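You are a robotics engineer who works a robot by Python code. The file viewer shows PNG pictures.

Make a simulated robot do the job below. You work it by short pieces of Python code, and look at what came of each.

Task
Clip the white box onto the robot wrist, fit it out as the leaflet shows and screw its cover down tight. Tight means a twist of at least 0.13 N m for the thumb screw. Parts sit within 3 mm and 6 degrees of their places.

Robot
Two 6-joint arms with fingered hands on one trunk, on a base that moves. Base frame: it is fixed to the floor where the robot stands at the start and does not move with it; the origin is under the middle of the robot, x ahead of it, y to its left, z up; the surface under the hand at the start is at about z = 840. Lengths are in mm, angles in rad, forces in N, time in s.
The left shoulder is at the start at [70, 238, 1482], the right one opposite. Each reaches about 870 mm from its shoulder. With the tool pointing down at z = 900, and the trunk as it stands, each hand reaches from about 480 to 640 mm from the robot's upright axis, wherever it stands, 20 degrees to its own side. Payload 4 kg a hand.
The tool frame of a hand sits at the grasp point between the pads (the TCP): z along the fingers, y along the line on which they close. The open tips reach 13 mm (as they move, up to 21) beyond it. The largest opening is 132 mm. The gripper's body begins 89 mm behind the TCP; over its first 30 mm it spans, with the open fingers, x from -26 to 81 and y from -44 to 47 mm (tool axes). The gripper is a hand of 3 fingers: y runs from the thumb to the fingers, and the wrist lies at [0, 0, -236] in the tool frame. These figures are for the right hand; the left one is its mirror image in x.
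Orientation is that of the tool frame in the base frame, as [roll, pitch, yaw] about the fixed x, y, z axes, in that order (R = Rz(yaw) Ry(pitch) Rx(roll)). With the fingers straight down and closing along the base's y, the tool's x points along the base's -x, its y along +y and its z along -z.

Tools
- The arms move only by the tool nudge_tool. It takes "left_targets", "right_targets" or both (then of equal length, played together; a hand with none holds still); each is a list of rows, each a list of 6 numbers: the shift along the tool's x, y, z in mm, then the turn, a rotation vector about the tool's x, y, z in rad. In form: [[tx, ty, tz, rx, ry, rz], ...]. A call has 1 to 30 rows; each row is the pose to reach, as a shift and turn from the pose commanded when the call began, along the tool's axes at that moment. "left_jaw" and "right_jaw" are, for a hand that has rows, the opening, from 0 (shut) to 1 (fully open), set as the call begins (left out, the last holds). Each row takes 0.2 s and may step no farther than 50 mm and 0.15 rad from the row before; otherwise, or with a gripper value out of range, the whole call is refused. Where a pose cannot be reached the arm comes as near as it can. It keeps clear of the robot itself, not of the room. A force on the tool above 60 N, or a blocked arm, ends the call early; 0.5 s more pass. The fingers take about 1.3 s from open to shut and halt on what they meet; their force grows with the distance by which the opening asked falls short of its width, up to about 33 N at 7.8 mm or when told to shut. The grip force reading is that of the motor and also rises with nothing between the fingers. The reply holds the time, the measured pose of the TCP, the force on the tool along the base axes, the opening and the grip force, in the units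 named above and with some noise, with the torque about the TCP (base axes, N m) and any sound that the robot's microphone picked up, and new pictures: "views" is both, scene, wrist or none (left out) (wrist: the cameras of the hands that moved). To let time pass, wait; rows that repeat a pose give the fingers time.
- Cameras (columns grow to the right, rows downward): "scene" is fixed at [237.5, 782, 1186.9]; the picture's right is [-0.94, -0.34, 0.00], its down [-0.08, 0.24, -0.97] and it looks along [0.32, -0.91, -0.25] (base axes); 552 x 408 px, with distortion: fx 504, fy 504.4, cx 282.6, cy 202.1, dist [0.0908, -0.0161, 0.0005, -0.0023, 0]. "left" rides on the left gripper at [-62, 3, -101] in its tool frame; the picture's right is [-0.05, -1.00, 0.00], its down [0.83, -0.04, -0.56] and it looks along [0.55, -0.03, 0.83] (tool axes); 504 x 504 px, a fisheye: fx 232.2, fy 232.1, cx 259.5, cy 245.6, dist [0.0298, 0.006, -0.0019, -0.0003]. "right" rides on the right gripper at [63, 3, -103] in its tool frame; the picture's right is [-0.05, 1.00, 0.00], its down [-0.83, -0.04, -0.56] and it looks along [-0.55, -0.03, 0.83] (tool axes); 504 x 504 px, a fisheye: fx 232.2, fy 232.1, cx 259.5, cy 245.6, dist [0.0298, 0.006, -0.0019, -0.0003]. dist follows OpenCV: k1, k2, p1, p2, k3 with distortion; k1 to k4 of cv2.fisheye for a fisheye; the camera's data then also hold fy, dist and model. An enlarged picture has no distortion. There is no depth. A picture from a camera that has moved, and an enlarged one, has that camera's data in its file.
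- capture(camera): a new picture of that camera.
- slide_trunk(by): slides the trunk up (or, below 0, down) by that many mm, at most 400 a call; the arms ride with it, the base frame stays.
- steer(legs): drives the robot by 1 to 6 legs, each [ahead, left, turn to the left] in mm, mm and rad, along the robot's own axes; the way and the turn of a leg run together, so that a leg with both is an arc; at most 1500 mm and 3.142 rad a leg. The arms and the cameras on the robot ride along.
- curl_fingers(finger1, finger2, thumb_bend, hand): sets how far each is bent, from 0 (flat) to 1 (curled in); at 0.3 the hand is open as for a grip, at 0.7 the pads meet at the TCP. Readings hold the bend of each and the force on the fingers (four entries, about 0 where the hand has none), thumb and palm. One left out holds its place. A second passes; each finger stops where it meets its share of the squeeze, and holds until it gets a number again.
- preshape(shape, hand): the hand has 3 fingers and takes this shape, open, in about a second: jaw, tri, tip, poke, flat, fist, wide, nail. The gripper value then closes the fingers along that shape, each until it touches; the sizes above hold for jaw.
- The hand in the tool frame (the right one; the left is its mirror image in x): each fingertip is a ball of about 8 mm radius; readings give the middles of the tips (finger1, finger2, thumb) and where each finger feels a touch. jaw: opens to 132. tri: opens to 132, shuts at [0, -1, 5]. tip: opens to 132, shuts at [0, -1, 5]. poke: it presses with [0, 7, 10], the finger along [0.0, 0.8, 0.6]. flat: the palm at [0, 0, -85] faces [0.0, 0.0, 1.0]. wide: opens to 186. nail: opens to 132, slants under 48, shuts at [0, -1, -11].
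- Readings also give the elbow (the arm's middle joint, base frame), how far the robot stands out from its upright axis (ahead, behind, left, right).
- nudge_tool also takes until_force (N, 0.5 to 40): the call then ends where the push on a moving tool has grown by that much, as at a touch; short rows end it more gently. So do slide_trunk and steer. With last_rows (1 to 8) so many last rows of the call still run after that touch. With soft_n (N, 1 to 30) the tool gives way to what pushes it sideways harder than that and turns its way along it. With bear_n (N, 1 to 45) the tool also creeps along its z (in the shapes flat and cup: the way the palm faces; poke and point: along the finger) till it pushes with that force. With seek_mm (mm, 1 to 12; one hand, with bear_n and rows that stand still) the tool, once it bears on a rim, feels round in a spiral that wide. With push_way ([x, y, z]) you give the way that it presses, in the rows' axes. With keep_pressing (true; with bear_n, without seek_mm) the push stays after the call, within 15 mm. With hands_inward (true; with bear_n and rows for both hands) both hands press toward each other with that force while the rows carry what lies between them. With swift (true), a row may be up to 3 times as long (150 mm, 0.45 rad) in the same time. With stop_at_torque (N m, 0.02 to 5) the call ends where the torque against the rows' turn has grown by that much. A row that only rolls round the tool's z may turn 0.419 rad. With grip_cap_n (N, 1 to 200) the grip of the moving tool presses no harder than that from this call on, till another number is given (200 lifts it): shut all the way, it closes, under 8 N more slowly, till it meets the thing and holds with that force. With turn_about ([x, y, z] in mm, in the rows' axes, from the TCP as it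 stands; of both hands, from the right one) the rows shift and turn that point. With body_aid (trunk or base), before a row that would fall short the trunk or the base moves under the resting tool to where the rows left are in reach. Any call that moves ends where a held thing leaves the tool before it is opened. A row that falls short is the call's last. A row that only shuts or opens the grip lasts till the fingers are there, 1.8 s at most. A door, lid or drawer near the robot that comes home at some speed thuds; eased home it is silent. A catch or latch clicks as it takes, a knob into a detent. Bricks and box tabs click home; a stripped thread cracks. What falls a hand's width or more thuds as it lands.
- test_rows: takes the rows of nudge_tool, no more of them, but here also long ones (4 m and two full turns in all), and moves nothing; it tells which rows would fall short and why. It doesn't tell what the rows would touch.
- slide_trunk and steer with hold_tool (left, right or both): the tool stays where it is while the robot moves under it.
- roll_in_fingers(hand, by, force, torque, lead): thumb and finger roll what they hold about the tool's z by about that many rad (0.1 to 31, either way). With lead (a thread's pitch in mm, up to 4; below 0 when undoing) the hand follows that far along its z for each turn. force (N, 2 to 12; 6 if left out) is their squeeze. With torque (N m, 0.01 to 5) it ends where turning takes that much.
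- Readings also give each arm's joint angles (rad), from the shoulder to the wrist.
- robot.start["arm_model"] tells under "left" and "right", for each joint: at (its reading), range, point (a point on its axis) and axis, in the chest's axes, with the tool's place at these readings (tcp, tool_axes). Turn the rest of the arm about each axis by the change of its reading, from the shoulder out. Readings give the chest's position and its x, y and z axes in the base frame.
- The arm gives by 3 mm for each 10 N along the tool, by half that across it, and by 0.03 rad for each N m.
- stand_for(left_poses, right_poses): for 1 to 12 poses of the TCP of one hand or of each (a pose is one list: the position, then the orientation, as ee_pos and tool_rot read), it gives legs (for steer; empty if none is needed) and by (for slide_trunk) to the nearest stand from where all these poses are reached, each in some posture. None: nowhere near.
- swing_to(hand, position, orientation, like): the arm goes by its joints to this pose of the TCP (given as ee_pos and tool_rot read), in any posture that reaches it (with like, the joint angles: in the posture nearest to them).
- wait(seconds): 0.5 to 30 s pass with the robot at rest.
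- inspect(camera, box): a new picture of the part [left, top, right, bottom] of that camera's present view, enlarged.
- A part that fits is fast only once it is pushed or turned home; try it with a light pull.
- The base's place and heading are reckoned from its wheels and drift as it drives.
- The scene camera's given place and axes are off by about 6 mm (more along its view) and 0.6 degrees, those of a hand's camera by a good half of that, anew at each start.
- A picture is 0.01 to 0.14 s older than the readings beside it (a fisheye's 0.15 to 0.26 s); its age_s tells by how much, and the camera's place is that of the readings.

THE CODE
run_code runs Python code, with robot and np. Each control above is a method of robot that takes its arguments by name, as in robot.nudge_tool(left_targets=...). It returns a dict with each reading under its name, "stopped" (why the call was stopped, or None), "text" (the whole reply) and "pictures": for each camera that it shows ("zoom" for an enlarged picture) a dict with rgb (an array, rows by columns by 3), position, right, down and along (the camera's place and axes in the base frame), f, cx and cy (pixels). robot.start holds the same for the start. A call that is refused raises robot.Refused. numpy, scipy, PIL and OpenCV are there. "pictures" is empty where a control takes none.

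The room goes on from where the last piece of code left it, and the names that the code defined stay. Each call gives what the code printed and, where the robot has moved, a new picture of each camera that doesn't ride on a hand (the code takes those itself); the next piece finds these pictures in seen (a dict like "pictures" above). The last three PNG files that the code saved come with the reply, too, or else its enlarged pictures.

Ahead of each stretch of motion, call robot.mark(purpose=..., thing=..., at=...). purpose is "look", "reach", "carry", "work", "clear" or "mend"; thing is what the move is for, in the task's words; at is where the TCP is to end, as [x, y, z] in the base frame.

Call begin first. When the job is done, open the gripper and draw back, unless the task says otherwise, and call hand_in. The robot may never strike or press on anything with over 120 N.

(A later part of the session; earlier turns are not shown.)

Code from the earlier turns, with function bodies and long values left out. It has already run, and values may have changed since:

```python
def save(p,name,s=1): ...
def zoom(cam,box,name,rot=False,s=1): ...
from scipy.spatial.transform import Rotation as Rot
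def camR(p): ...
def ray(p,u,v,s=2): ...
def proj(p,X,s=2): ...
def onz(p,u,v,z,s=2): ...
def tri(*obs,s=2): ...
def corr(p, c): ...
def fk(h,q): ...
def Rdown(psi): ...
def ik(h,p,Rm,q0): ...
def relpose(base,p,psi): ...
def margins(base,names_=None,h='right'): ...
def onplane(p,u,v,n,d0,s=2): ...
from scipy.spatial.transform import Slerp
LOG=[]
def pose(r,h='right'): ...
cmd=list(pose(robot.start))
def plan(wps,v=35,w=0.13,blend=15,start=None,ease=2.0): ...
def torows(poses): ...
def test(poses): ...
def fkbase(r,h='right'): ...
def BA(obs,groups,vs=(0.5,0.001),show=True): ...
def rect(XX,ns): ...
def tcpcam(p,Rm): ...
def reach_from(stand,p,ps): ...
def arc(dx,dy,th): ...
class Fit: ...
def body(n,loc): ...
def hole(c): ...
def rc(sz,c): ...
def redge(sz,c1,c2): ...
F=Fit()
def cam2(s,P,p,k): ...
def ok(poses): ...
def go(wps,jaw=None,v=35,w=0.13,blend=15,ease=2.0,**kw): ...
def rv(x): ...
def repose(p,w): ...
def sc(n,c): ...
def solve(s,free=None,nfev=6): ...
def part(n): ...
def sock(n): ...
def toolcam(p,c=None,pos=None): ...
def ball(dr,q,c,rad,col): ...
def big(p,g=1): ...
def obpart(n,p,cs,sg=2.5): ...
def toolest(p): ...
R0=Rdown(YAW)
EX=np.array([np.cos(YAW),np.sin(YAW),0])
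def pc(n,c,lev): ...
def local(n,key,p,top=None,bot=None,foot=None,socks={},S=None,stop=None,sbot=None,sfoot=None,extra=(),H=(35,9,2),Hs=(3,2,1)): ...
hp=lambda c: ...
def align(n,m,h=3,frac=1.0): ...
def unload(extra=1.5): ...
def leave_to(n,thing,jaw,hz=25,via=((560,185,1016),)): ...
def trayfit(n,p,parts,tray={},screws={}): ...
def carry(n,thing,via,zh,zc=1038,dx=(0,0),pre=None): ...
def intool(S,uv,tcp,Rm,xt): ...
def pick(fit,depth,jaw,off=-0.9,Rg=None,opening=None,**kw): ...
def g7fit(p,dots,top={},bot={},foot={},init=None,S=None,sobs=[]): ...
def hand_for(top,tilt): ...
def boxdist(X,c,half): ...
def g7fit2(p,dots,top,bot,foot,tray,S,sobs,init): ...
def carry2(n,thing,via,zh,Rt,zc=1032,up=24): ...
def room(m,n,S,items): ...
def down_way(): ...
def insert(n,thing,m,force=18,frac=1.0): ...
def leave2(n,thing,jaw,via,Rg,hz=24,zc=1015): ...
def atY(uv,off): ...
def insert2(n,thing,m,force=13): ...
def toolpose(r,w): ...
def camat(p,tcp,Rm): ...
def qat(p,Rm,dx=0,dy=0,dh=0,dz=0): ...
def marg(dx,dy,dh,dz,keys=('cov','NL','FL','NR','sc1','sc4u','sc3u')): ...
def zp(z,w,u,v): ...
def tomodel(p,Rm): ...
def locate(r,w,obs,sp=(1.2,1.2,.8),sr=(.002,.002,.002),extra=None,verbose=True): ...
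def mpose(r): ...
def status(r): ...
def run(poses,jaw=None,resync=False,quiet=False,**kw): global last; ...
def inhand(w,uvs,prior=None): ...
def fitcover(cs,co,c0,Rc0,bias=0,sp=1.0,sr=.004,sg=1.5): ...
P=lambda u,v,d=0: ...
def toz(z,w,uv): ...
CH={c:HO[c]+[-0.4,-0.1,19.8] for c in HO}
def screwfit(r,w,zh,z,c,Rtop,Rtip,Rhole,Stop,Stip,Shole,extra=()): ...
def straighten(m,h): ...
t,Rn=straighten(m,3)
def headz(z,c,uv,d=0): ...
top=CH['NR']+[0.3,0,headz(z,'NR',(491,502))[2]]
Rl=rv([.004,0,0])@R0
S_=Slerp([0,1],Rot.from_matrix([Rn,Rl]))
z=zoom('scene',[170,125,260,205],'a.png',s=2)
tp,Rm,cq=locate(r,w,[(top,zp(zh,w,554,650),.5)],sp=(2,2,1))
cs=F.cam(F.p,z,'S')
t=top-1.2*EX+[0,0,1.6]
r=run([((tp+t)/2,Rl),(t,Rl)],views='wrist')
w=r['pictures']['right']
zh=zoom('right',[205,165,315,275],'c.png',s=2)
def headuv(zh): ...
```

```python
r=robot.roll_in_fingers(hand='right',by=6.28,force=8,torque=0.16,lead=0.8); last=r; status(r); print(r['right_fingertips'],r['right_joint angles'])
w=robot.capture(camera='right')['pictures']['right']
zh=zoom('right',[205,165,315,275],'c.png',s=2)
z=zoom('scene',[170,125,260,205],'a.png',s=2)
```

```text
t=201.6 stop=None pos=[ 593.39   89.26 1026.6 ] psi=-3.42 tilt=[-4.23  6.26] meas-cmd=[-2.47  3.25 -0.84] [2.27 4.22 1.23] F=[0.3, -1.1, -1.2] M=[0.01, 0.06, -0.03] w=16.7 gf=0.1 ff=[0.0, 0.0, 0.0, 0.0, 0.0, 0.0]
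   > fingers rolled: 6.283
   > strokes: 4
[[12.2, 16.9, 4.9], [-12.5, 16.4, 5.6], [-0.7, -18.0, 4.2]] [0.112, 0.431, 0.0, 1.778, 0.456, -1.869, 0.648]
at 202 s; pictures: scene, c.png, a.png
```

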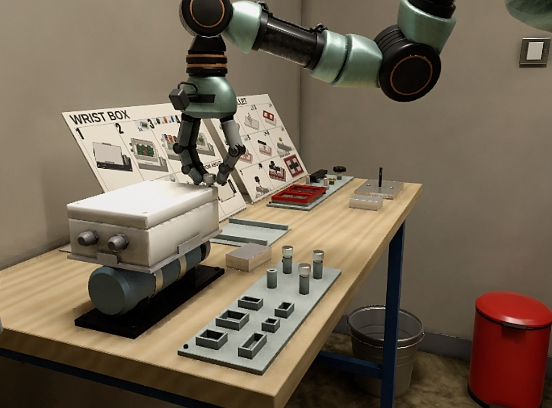

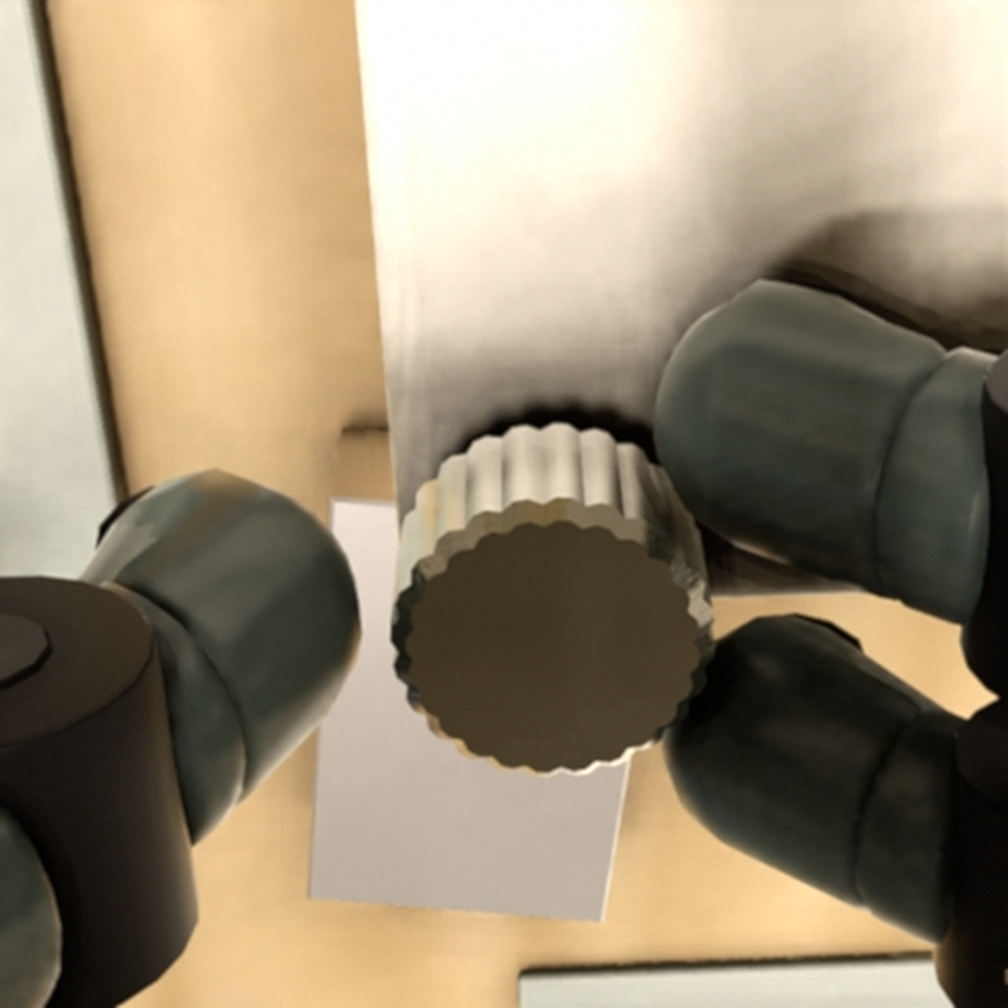

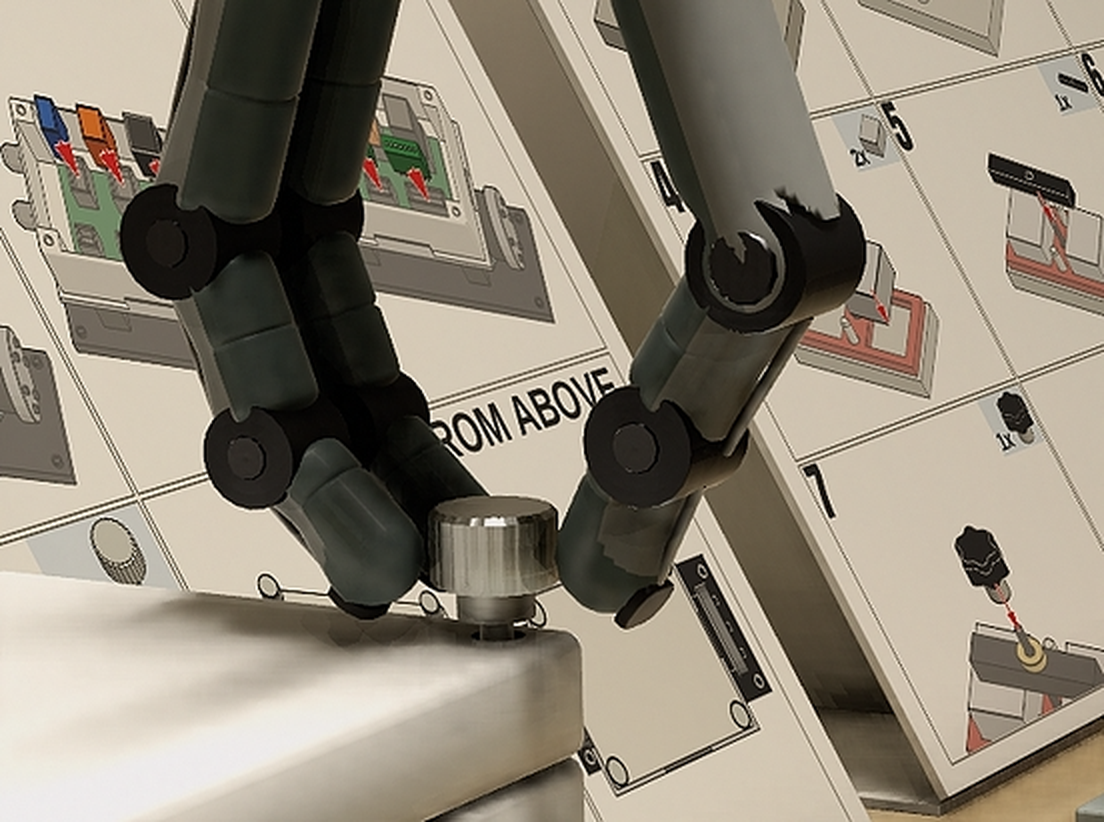

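```python
print(headz(z,'NR',(491,508.5)),headz(z,'NR',(496,622),6))
top=CH['NR']+[0.3,0,19.7]
tp,Rm,cq=locate(r,w,[(top,zp(zh,w,554,646),.5)],sp=(2,2,1)); e=Rm.T@(top-tp); print(tp,e)
cmd[0]=tp.copy(); cmd[1]=Rm.copy()
def rollrows(ang,shift=(0,0,0),first=1,step=.41,dz=0):
    n=int(np.ceil(abs(ang)/step+0.6)); wgt=np.ones(n); wgt[0]=wgt[-1]=.7 if n>2 else 1
    a=np.cumsum(wgt)/wgt.sum()*ang; sh=np.array(shift,float)
    return [[*map(float,sh),0.,0.,0.]]*first+[[float(sh[0]),float(sh[1]),float(sh[2]+dz*x/ang),0.,0.,float(x)] for x in a]
def spin(rows,jaw,**kw):
    global last
    r=robot.nudge_tool(right_targets=rows,right_jaw=float(jaw),**kw); last=r; LOG.append(r)
    cmd[0]=cmd[0]+cmd[1]@np.array(rows[-1][:3]); cmd[1]=cmd[1]@rv(rows[-1][3:])
    if r['stopped']: cmd[0],cmd[1]=mpose(r)
    status(r); print('   q7',r['right_joint angles'][6],r['right_fingertips'],r.get('right_touch')); return r
q7=r['right_joint angles'][6]
rows=rollrows(-2.8-q7,shift=e-[0,0.3,1.8]); print(np.array(rows))
r=spin(rows,24/132,views='wrist'); w=r['pictures']['right']
zh=zoom('right',[205,165,315,275],'c.png',s=2)
z=zoom('scene',[170,125,260,205],'a.png',s=2)
```

```text
[ 0.56  0.29 19.67] [-2.41  5.51  3.34]
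res [0.  0.1] dx [ 0.76 -1.95  0.28] [-0. -0. -0.]
[ 594.46   87.1  1026.49] [-1.02  2.66  1.61]
[[-1.02  2.36 -0.19  0.    0.    0.  ]
 [-1.02  2.36 -0.19  0.    0.   -0.26]
 [-1.02  2.36 -0.19  0.    0.   -0.62]
 [-1.02  2.36 -0.19  0.    0.   -0.99]
 [-1.02  2.36 -0.19  0.    0.   -1.36]
 [-1.02  2.36 -0.19  0.    0.   -1.72]
 [-1.02  2.36 -0.19  0.    0.   -2.09]
 [-1.02  2.36 -0.19  0.    0.   -2.46]
 [-1.02  2.36 -0.19  0.    0.   -2.82]
 [-1.02  2.36 -0.19  0.    0.   -3.19]
 [-1.02  2.36 -0.19  0.    0.   -3.45]]
t=204.2 stop=None pos=[ 595.28   87.35 1026.3 ] psi=-165.57 tilt=[-3.26  2.26] meas-cmd=[-1.48  1.41 -0.37] [-2.76 -0.65  4.63] F=[0.3, -0.5, 0.6] M=[-0.02, -0.01, 0.01] w=22.1 gf=0.1 ff=[0.1, 0.0, 0.1, 0.0, 0.0, 0.0]
   > right joints allow a turn about the tool's z of: [5.76, -0.175]
   q7 -2.81 [[11.9, 20.4, 4.5], [-12.5, 19.6, 6.1], [-0.3, -20.7, 5.4]] None
at 204 s; pictures: scene, c.png, a.png
```

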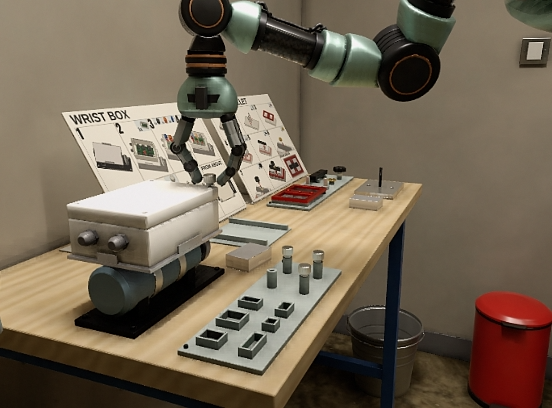

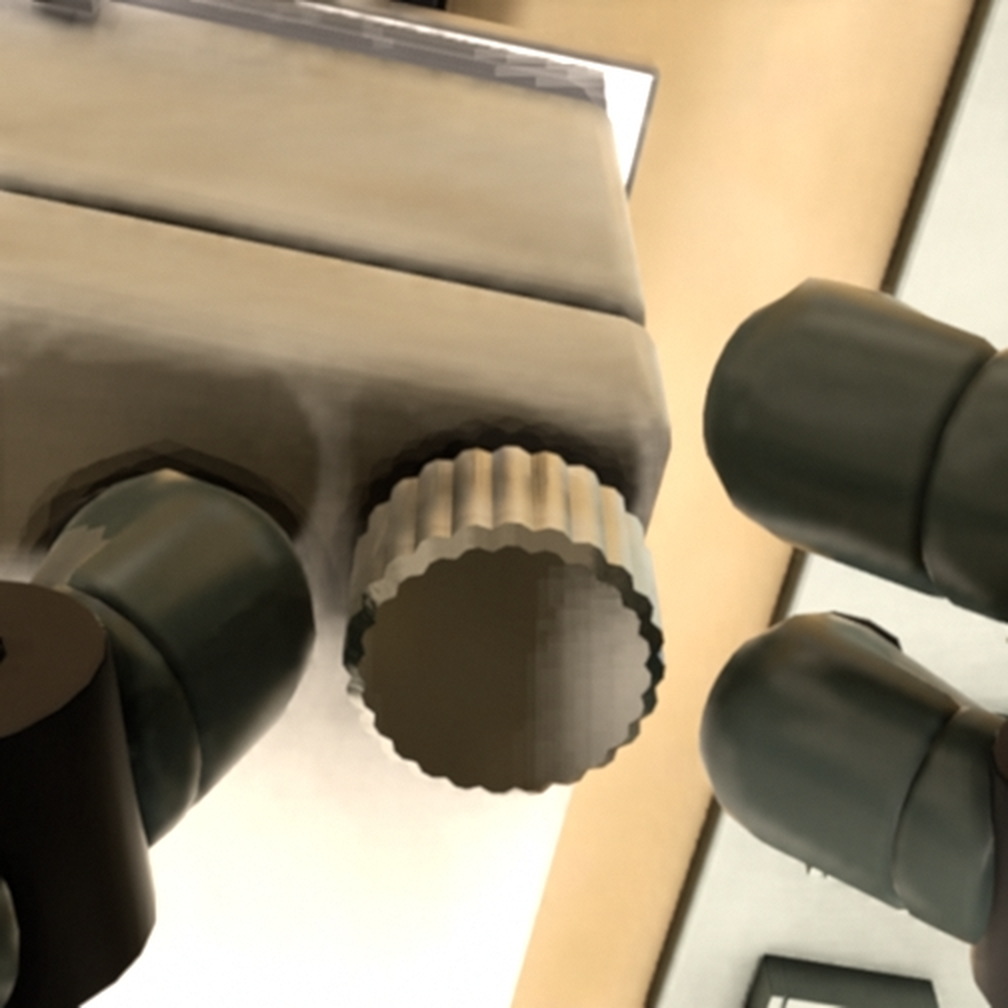

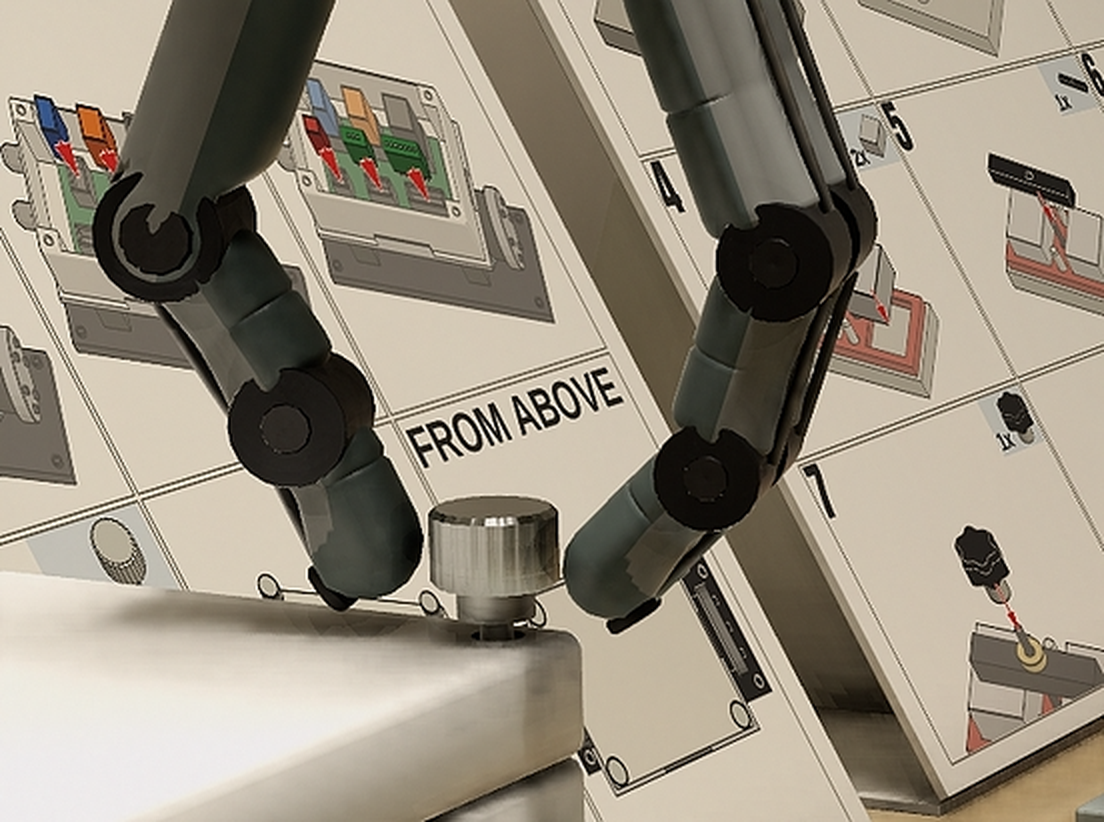

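```python
rows=rollrows(5.6,shift=(-1.2,-0.1,0),dz=0.8)
r=spin(rows,0,grip_cap_n=14,stop_at_torque=0.1,views='wrist'); w=r['pictures']['right']
zh=zoom('right',[205,165,315,275],'c.png',s=2)
z=zoom('scene',[170,125,260,205],'a.png',s=2)
```

```text
t=207.9 stop=None pos=[ 596.79   88.85 1025.3 ] psi=-126.78 tilt=[1.75 5.68] meas-cmd=[ 0.22  1.72 -0.58] [ 0.64 -5.63 -1.58] F=[-0.2, 2.9, -0.1] M=[-0.03, -0.01, 0.01] w=9.9 gf=13.1 ff=[5.9, 6.2, 0.0, 0.0, 11.6, 0.1]
   > right joints allow a turn about the tool's z of: [0.175, -5.76]
   q7 2.793 [[12.3, 12.0, 4.9], [-12.0, 11.0, 4.8], [-0.9, -14.8, 4.7]] [[8.5, 7.1, 4.1], [-6.7, 7.4, 5.3], [0.9, -9.0, 4.2]]
at 208 s; pictures: scene, c.png, a.png
```

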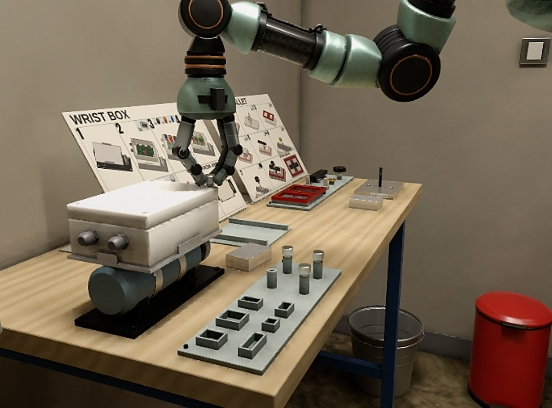

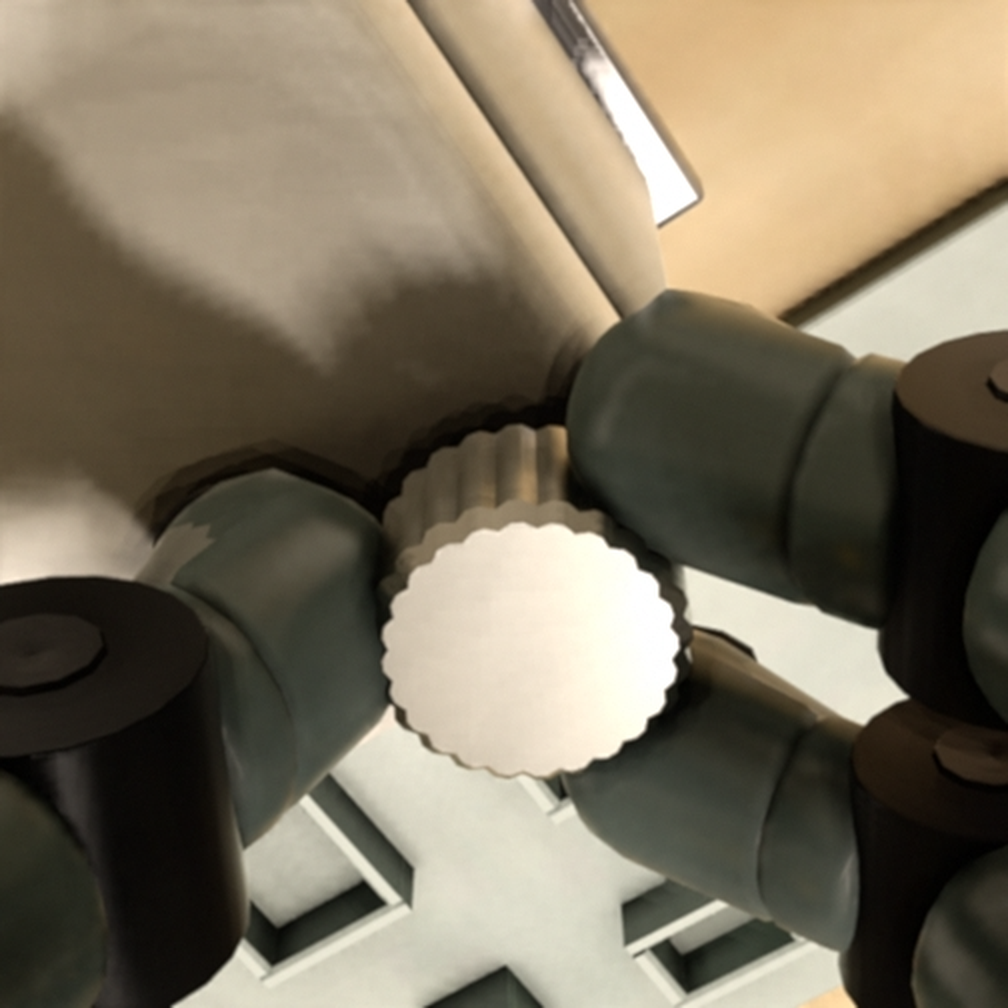

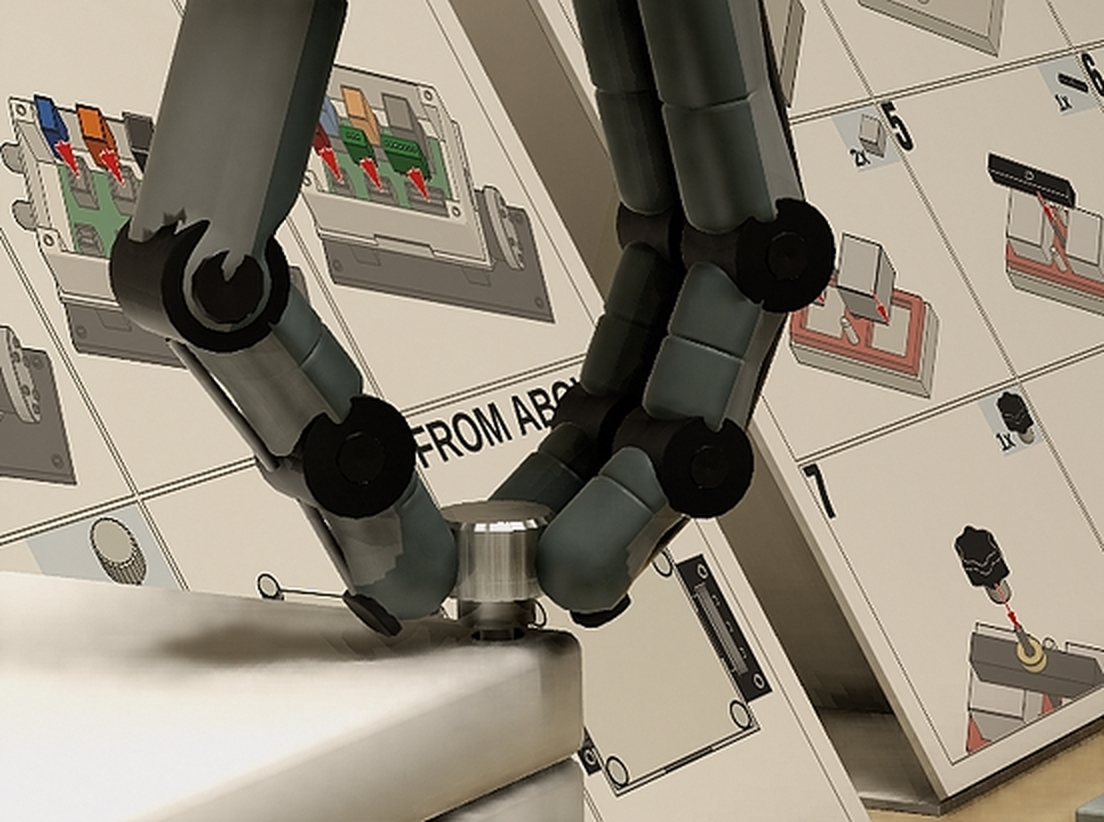

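```python
def back(up=0.9,shift=(0,0),to=-2.8):
    q7=last['right_joint angles'][6]
    return spin(rollrows(to-q7,shift=(shift[0],shift[1],0),dz=-up),24/132)
def stroke(ang=None,tq=0.1,cap=14,step=.41,dz=None):
    q7=last['right_joint angles'][6]; ang=ang or 2.8-q7
    return spin(rollrows(ang,step=step,dz=ang/6.28*0.95 if dz is None else dz),0,grip_cap_n=cap,stop_at_torque=tq)
for i in range(2):
    back(1.2 if i==0 else 0.85); r=stroke()
    z=zoom('scene',[190,160,230,190],'a.png' if i else 'b.png',s=2)
    if r['stopped']: break
```

```text
t=212.3 stop=None pos=[ 596.59   87.85 1026.1 ] psi=-165.97 tilt=[-0.57 -0.14] meas-cmd=[ 0.02  0.73 -0.98] [-5.17 -3.33  4.62] F=[-1.1, -0.4, -0.5] M=[-0.02, -0.01, -0.04] w=23.3 gf=0.0 ff=[0.0, 0.0, 0.1, 0.0, 0.0, 0.0]
   > right joints allow a turn about the tool's z of: [5.76, -0.175]
   q7 -2.806 [[11.7, 20.3, 4.6], [-12.4, 19.5, 4.8], [0.5, -20.5, 4.1]] None
t=216.8 stop=None pos=[ 596.39   87.85 1024.3 ] psi=-127.36 tilt=[-2.21  3.69] meas-cmd=[-0.18  0.72 -1.93] [-1.34 -1.68  1.43] F=[1.0, 0.6, -0.5] M=[-0.01, 0.0, 0.02] w=11.2 gf=13.8 ff=[6.5, 6.4, 0.0, 0.1, 12.7, 0.0]
   > right joints allow a turn about the tool's z of: [0.175, -5.76]
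   q7 2.805 [[12.2, 11.5, 4.8], [-13.0, 10.8, 4.2], [-0.2, -15.4, 3.4]] [[6.9, 7.3, 3.6], [-8.2, 7.2, 4.2], [-1.4, -9.1, 3.8]]
t=221.3 stop=None pos=[ 597.09   88.35 1027.1 ] psi=-166.03 tilt=[-0.87  5.97] meas-cmd=[0.52 1.23 0.02] [ 0.94 -3.04  4.61] F=[0.2, -0.2, 0.0] M=[0.01, 0.02, 0.0] w=26.1 gf=0.0 ff=[0.1, 0.0, 0.1, 0.1, 0.1, 0.0]
   > right joints allow a turn about the tool's z of: [5.76, -0.175]
   q7 -2.801 [[12.1, 20.4, 5.0], [-11.7, 19.2, 5.6], [-0.5, -20.7, 3.8]] None
t=225.8 stop=None pos=[ 596.39   89.05 1024.6 ] psi=-127.24 tilt=[-5.14  3.16] meas-cmd=[-0.18  1.92 -1.63] [-1.88  1.25 -0.55] F=[-0.6, 2.6, -0.5] M=[0.01, -0.01, 0.0] w=11.5 gf=13.9 ff=[7.7, 6.6, 0.0, 0.1, 13.5, 0.1]
   > right joints allow a turn about the tool's z of: [0.175, -5.76]
   q7 2.801 [[11.7, 12.2, 4.6], [-11.5, 8.7, 4.4], [0.9, -14.8, 2.7]] [[8.1, 8.2, 4.5], [-7.2, 5.8, 5.2], [0.6, -9.0, 2.2]]
at 226 s; pictures: scene, b.png, a.png
```

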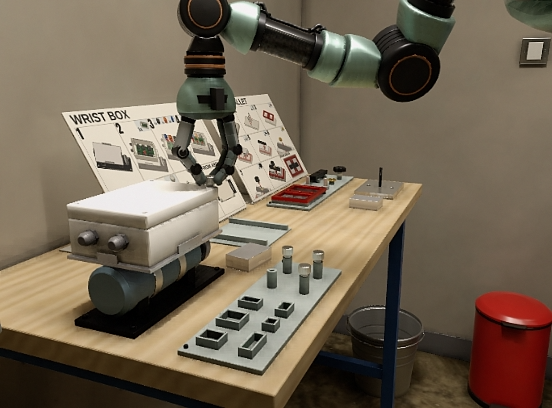

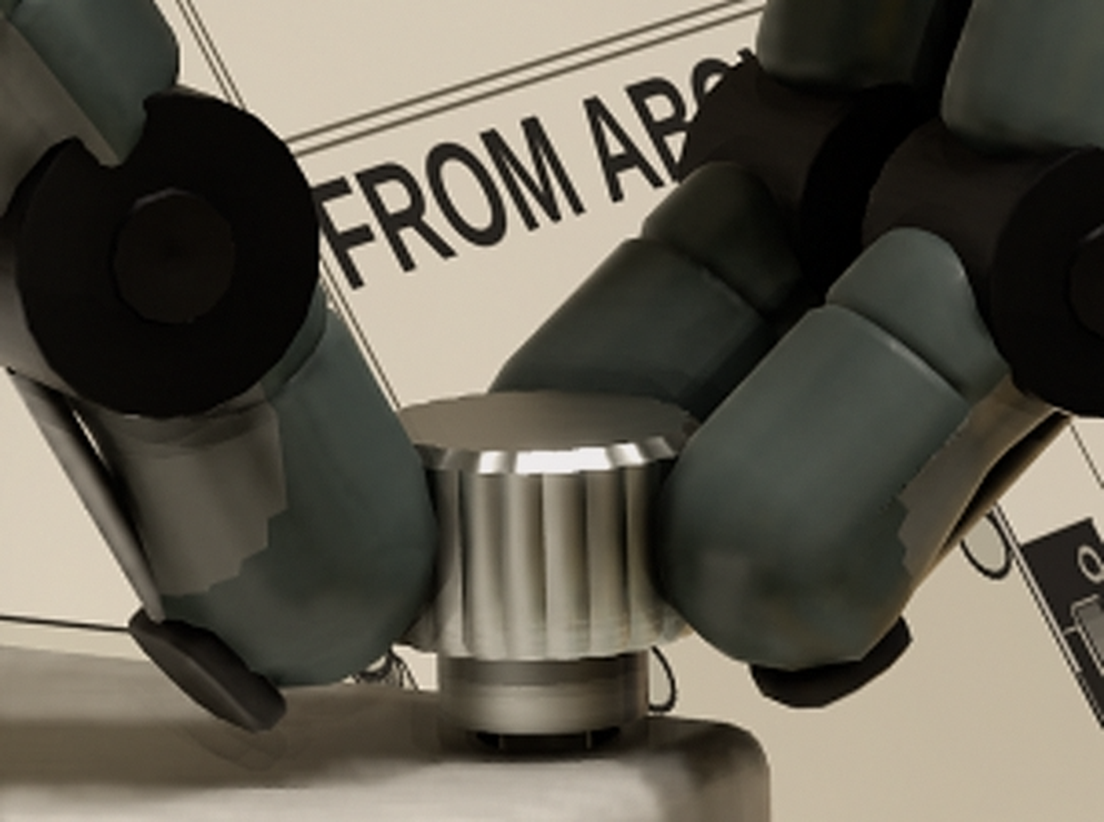

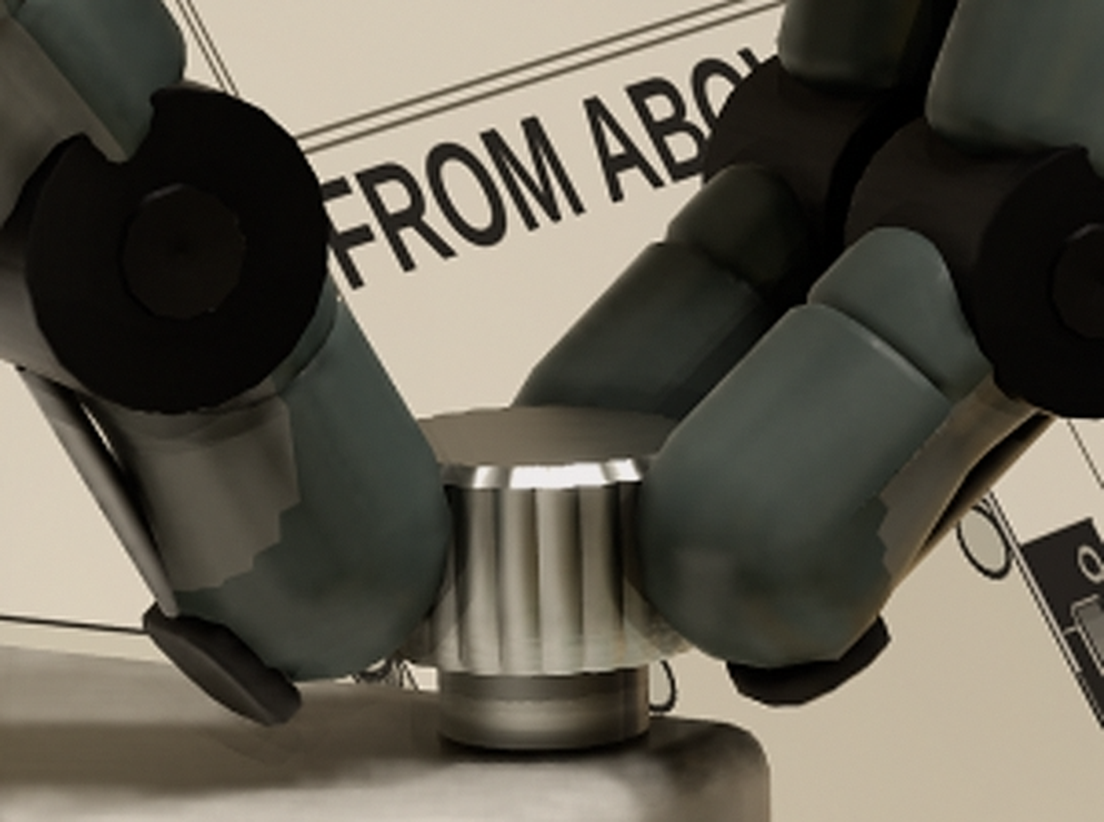

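```python
print(headz(z,'NR',(545,750),6),headz(z,'NR',(540,437)))
back(0.85); r=stroke(tq=0.09,step=0.3)
z=zoom('scene',[190,160,230,190],'a.png',s=2)
```

```text
[-2.45  5.49  0.39] [ 0.08  0.04 17.34]
t=230.3 stop=None pos=[ 597.29   88.75 1027.  ] psi=-166.15 tilt=[-5.18  1.81] meas-cmd=[ 0.72  1.62 -0.08] [-3.21  1.28  2.64] F=[0.5, -0.2, 0.3] M=[0.0, 0.03, -0.05] w=24.5 gf=0.1 ff=[0.1, 0.1, 0.0, 0.0, 0.1, 0.1]
   > right joints allow a turn about the tool's z of: [5.76, -0.175]
   q7 -2.803 [[11.8, 19.7, 4.6], [-12.3, 20.3, 5.0], [-0.1, -21.2, 4.1]] None
t=234.9 stop=stopped in row 18 (right hand): the torque grew by the amount asked; the commanded pose is now the measured one pos=[ 595.99   87.95 1025.8 ] psi=-68.97 tilt=[-3.37  0.41] meas-cmd=[0. 0. 0.] [0. 0. 0.] F=[-1.4, -0.8, 0.3] M=[0.05, -0.01, 0.03] w=10.8 gf=14.0 ff=[9.8, 10.6, 0.0, 0.0, 12.1, 0.0]
   > right joints allow a turn about the tool's z of: [1.222, -4.712]
   > stopped in row 18 (right hand): the torque grew by the amount asked; the commanded pose is now the measured one
   q7 1.784 [[11.5, 11.0, 3.8], [-12.0, 10.0, 4.9], [-0.9, -14.8, 3.2]] [[6.7, 7.5, 3.8], [-7.4, 7.2, 5.8], [0.5, -8.3, 4.8]]
at 235 s; pictures: scene, a.png
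```

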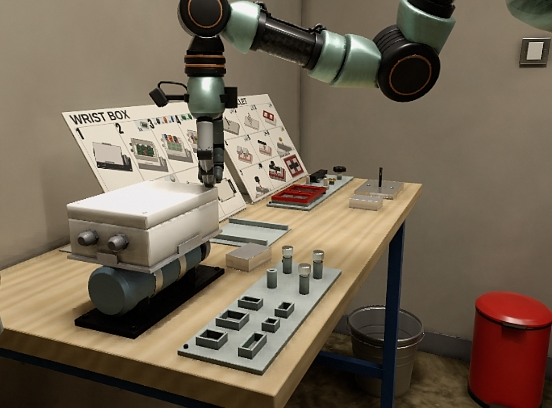

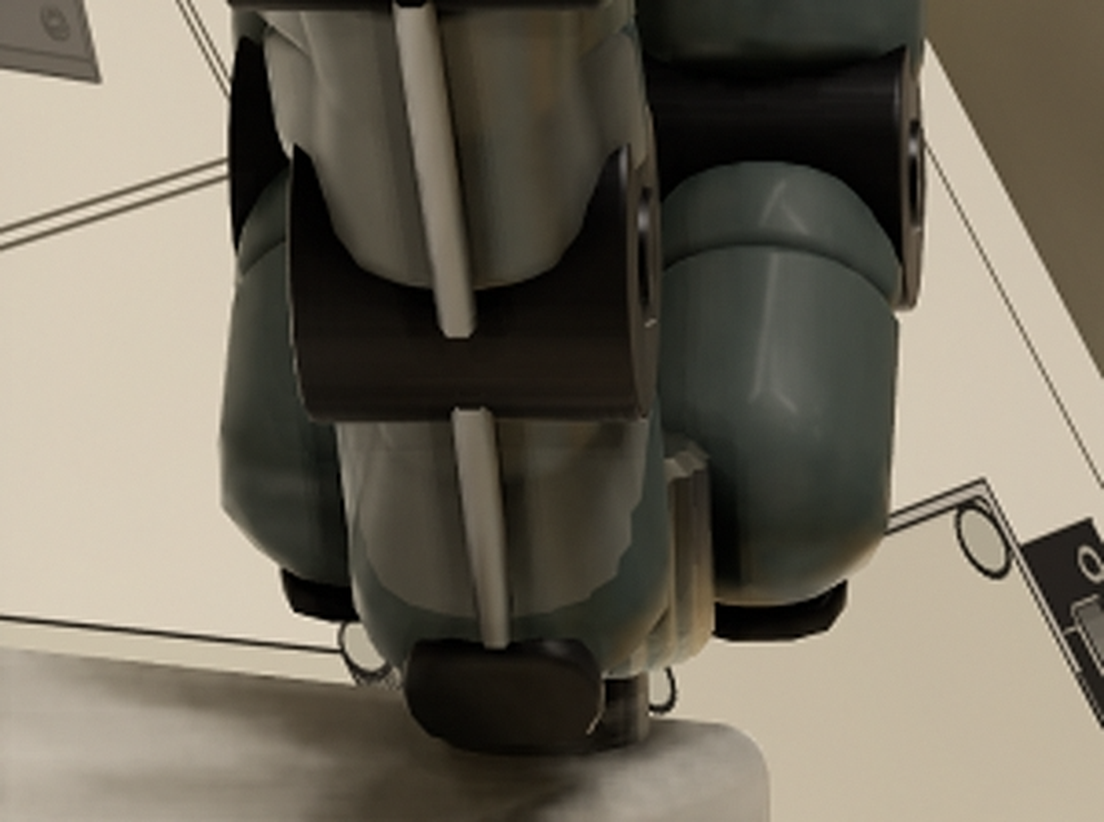

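```python
rows=[[0,0,0,0,0,float(a)] for a in (.05,.10,.15,.20,.20,.20)]
r=spin(rows,0,grip_cap_n=18,stop_at_torque=0.2)
print([l for l in r['text'].split('\n') if l.startswith('right_m')])
```

```text
t=237.0 stop=None pos=[ 596.09   87.85 1025.6 ] psi=-79.97 tilt=[-6.01 -0.46] meas-cmd=[ 0.1 -0.1 -0.2] [-0.83  2.64  8.  ] F=[0.2, 0.8, -0.1] M=[-0.03, 0.03, 0.1] w=11.4 gf=17.7 ff=[13.3, 10.1, 0.0, 0.0, 16.4, 0.0]
   > right joints allow a turn about the tool's z of: [0.873, -4.887]
   q7 1.976 [[11.7, 10.2, 4.4], [-12.0, 10.0, 4.9], [-0.9, -14.8, 3.2]] [[8.0, 7.1, 4.1], [-6.9, 7.1, 5.7], [0.9, -8.6, 4.0]]
['right_mean force: [-0.05, 0.34, -0.01]', 'right_moment: [-0.03, 0.03, 0.1]']
at 237 s; pictures: scene
```

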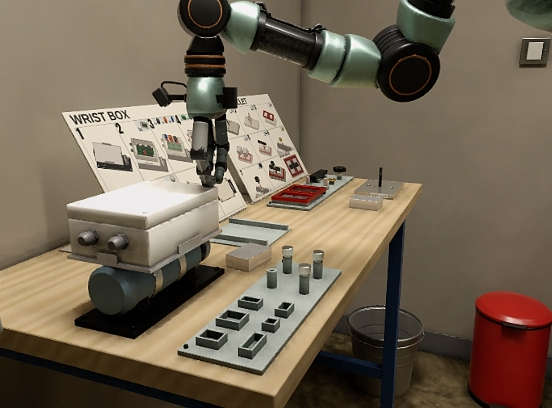

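```python
rows=[[0,0,0,0,0,float(a)] for a in (.06,.12,.18,.24)]
r=spin(rows,0,stop_at_torque=0.14,views='wrist'); w=r['pictures']['right']
zh=zoom('right',[225,195,295,265],'c.png',s=2)
```

```text
t=238.2 stop=None pos=[ 596.09   87.95 1025.5 ] psi=-93.78 tilt=[-3.03 -0.39] meas-cmd=[ 0.1 -0.  -0.3] [-0.78 -0.34  7.  ] F=[-1.4, 0.4, 1.8] M=[0.01, 0.05, 0.19] w=11.4 gf=18.1 ff=[13.6, 9.8, 0.1, 0.0, 17.0, 0.0]
   > right joints allow a turn about the tool's z of: [0.698, -5.236]
   q7 2.22 [[11.7, 10.2, 4.4], [-12.0, 10.0, 4.9], [-0.9, -14.8, 3.2]] [[8.0, 6.4, 4.0], [-7.7, 6.4, 5.2], [1.0, -9.8, 4.0]]
at 238 s; pictures: scene, c.png
```

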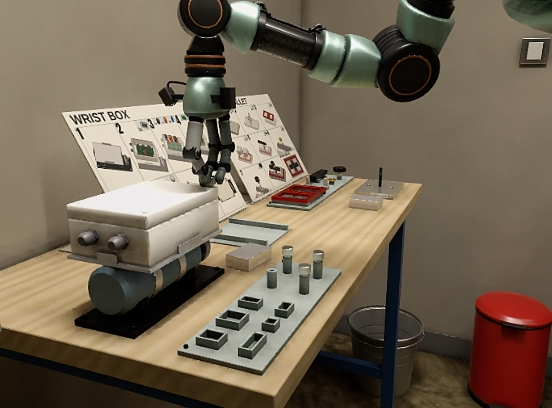

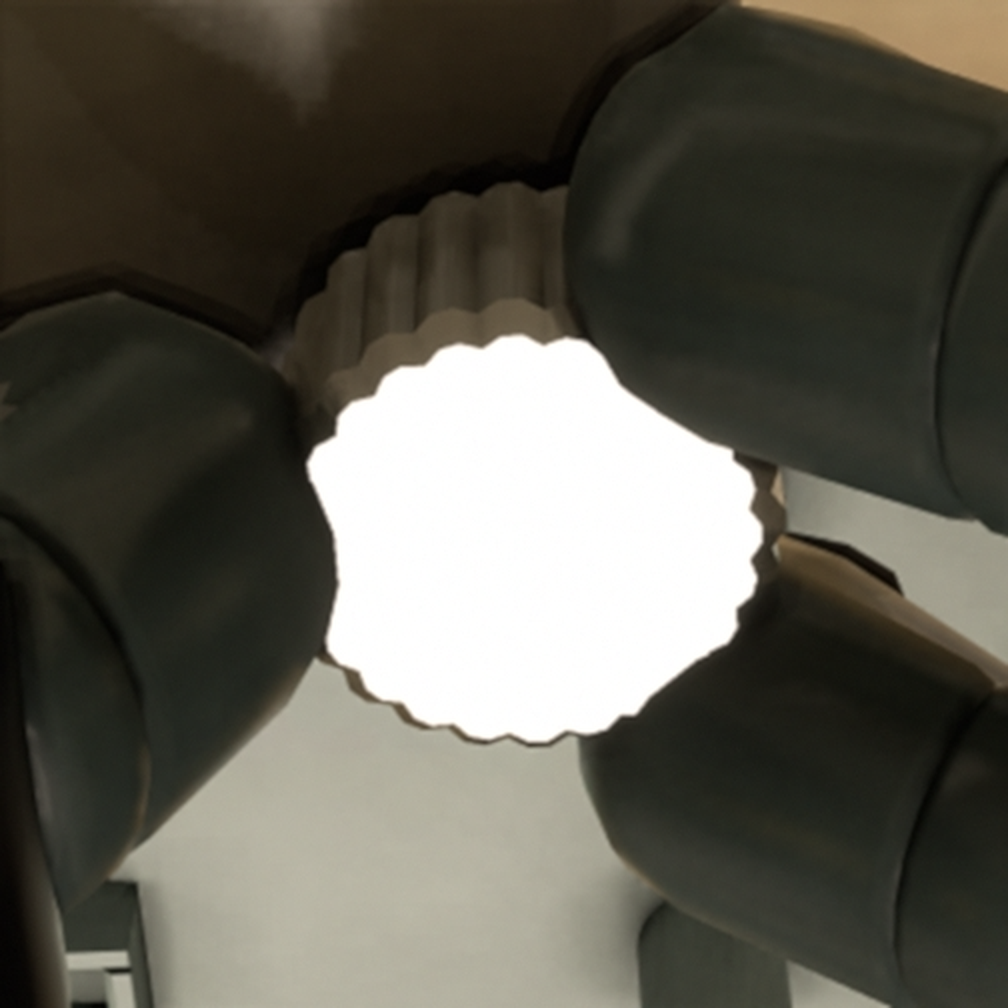

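```python
print(robot.capture(camera='right').keys())
r=robot.wait(seconds=0.5); last=r; print([l for l in r['text'].split('\n') if l.startswith('right_m') or 'heard' in l])
```

```text
dict_keys(['stopped', 'text', 'taken', 'pictures'])
['right_mean force: [-0.32, 0.48, -0.06]', 'right_moment: [-0.02, 0.01, 0.13]']
at 239 s; pictures: scene
```

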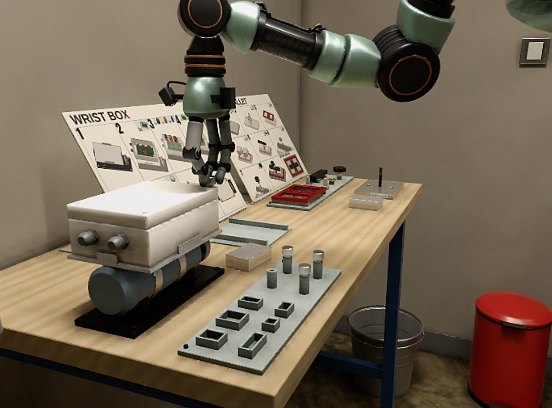

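```python
rows=[[0,0,0,0,0,float(a)] for a in (.06,.12,.17)]
r=spin(rows,0,stop_at_torque=0.13,views='wrist'); w=r['pictures']['right']
zh=zoom('right',[225,195,295,265],'c.png',s=2)
```

```text
t=239.7 stop=None pos=[ 595.99   87.95 1025.6 ] psi=-103.87 tilt=[-6.94  1.1 ] meas-cmd=[ 0.   0.  -0.2] [0.7  3.57 1.  ] F=[1.7, 1.5, -1.1] M=[-0.01, -0.02, 0.16] w=11.5 gf=18.1 ff=[14.4, 8.1, 0.1, 0.0, 17.6, 0.0]
   > right joints allow a turn about the tool's z of: [0.524, -5.411]
   q7 2.395 [[11.7, 10.2, 4.4], [-12.0, 10.0, 4.9], [-0.9, -14.8, 3.2]] [[8.3, 6.0, 4.0], [-6.4, 6.1, 5.3], [0.8, -10.5, 4.5]]
at 240 s; pictures: scene, c.png
```

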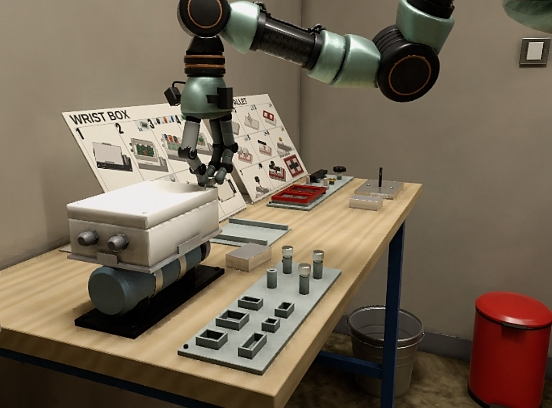

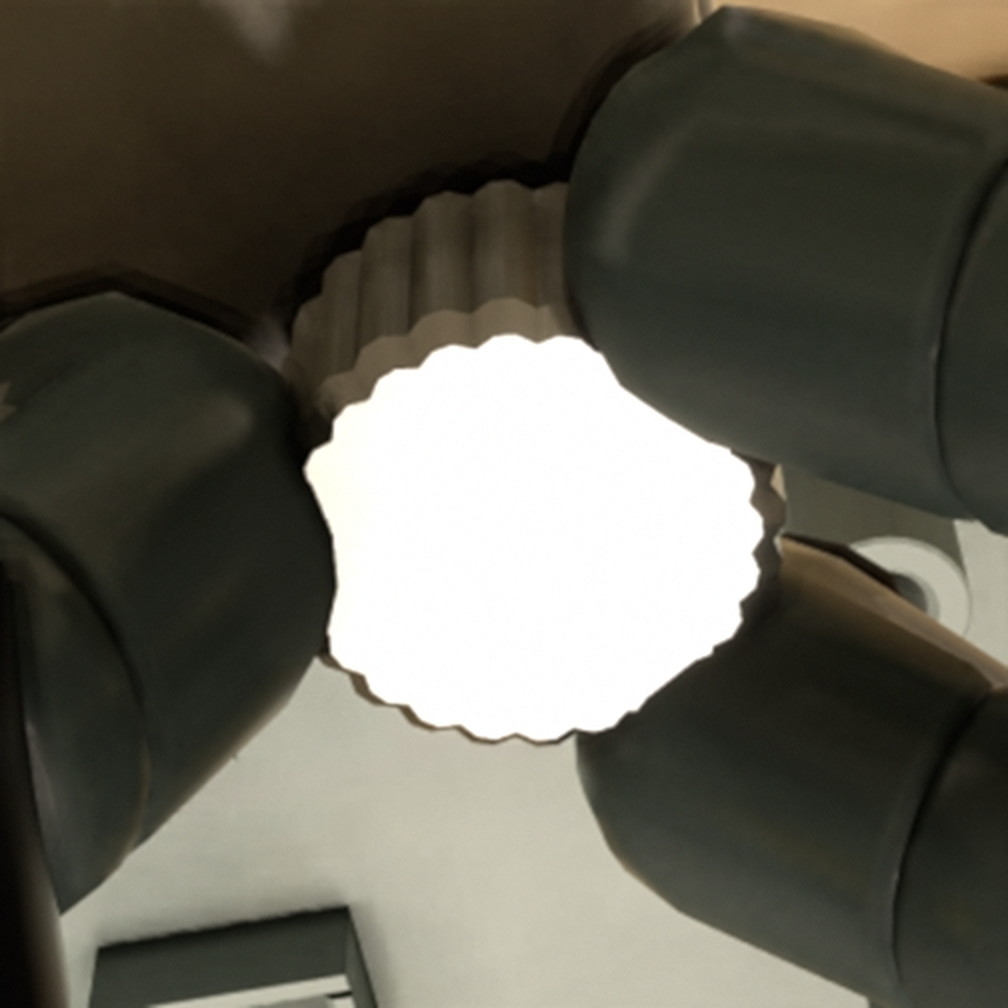

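```python
rows=[[0,0,0,0,0,float(a)] for a in (.07,.14,.2)]
r=spin(rows,0,grip_cap_n=23,stop_at_torque=0.11,views='wrist'); w=r['pictures']['right']
zh=zoom('right',[225,195,295,265],'c.png',s=2)
```

```text
t=240.5 stop=None pos=[ 596.19   88.15 1025.4 ] psi=-114.92 tilt=[-4.78  1.57] meas-cmd=[ 0.2  0.2 -0.4] [1.19 1.4  8.  ] F=[0.8, 1.0, 0.7] M=[-0.03, 0.03, 0.23] w=11.6 gf=23.3 ff=[17.2, 11.2, 0.0, 0.0, 21.8, 0.0]
   > right joints allow a turn about the tool's z of: [0.349, -5.585]
   q7 2.585 [[11.7, 10.2, 4.4], [-12.0, 10.0, 4.9], [-0.5, -14.5, 2.8]] [[8.5, 6.1, 4.2], [-7.6, 6.6, 5.8], [1.0, -9.1, 3.3]]
at 241 s; pictures: scene, c.png
```

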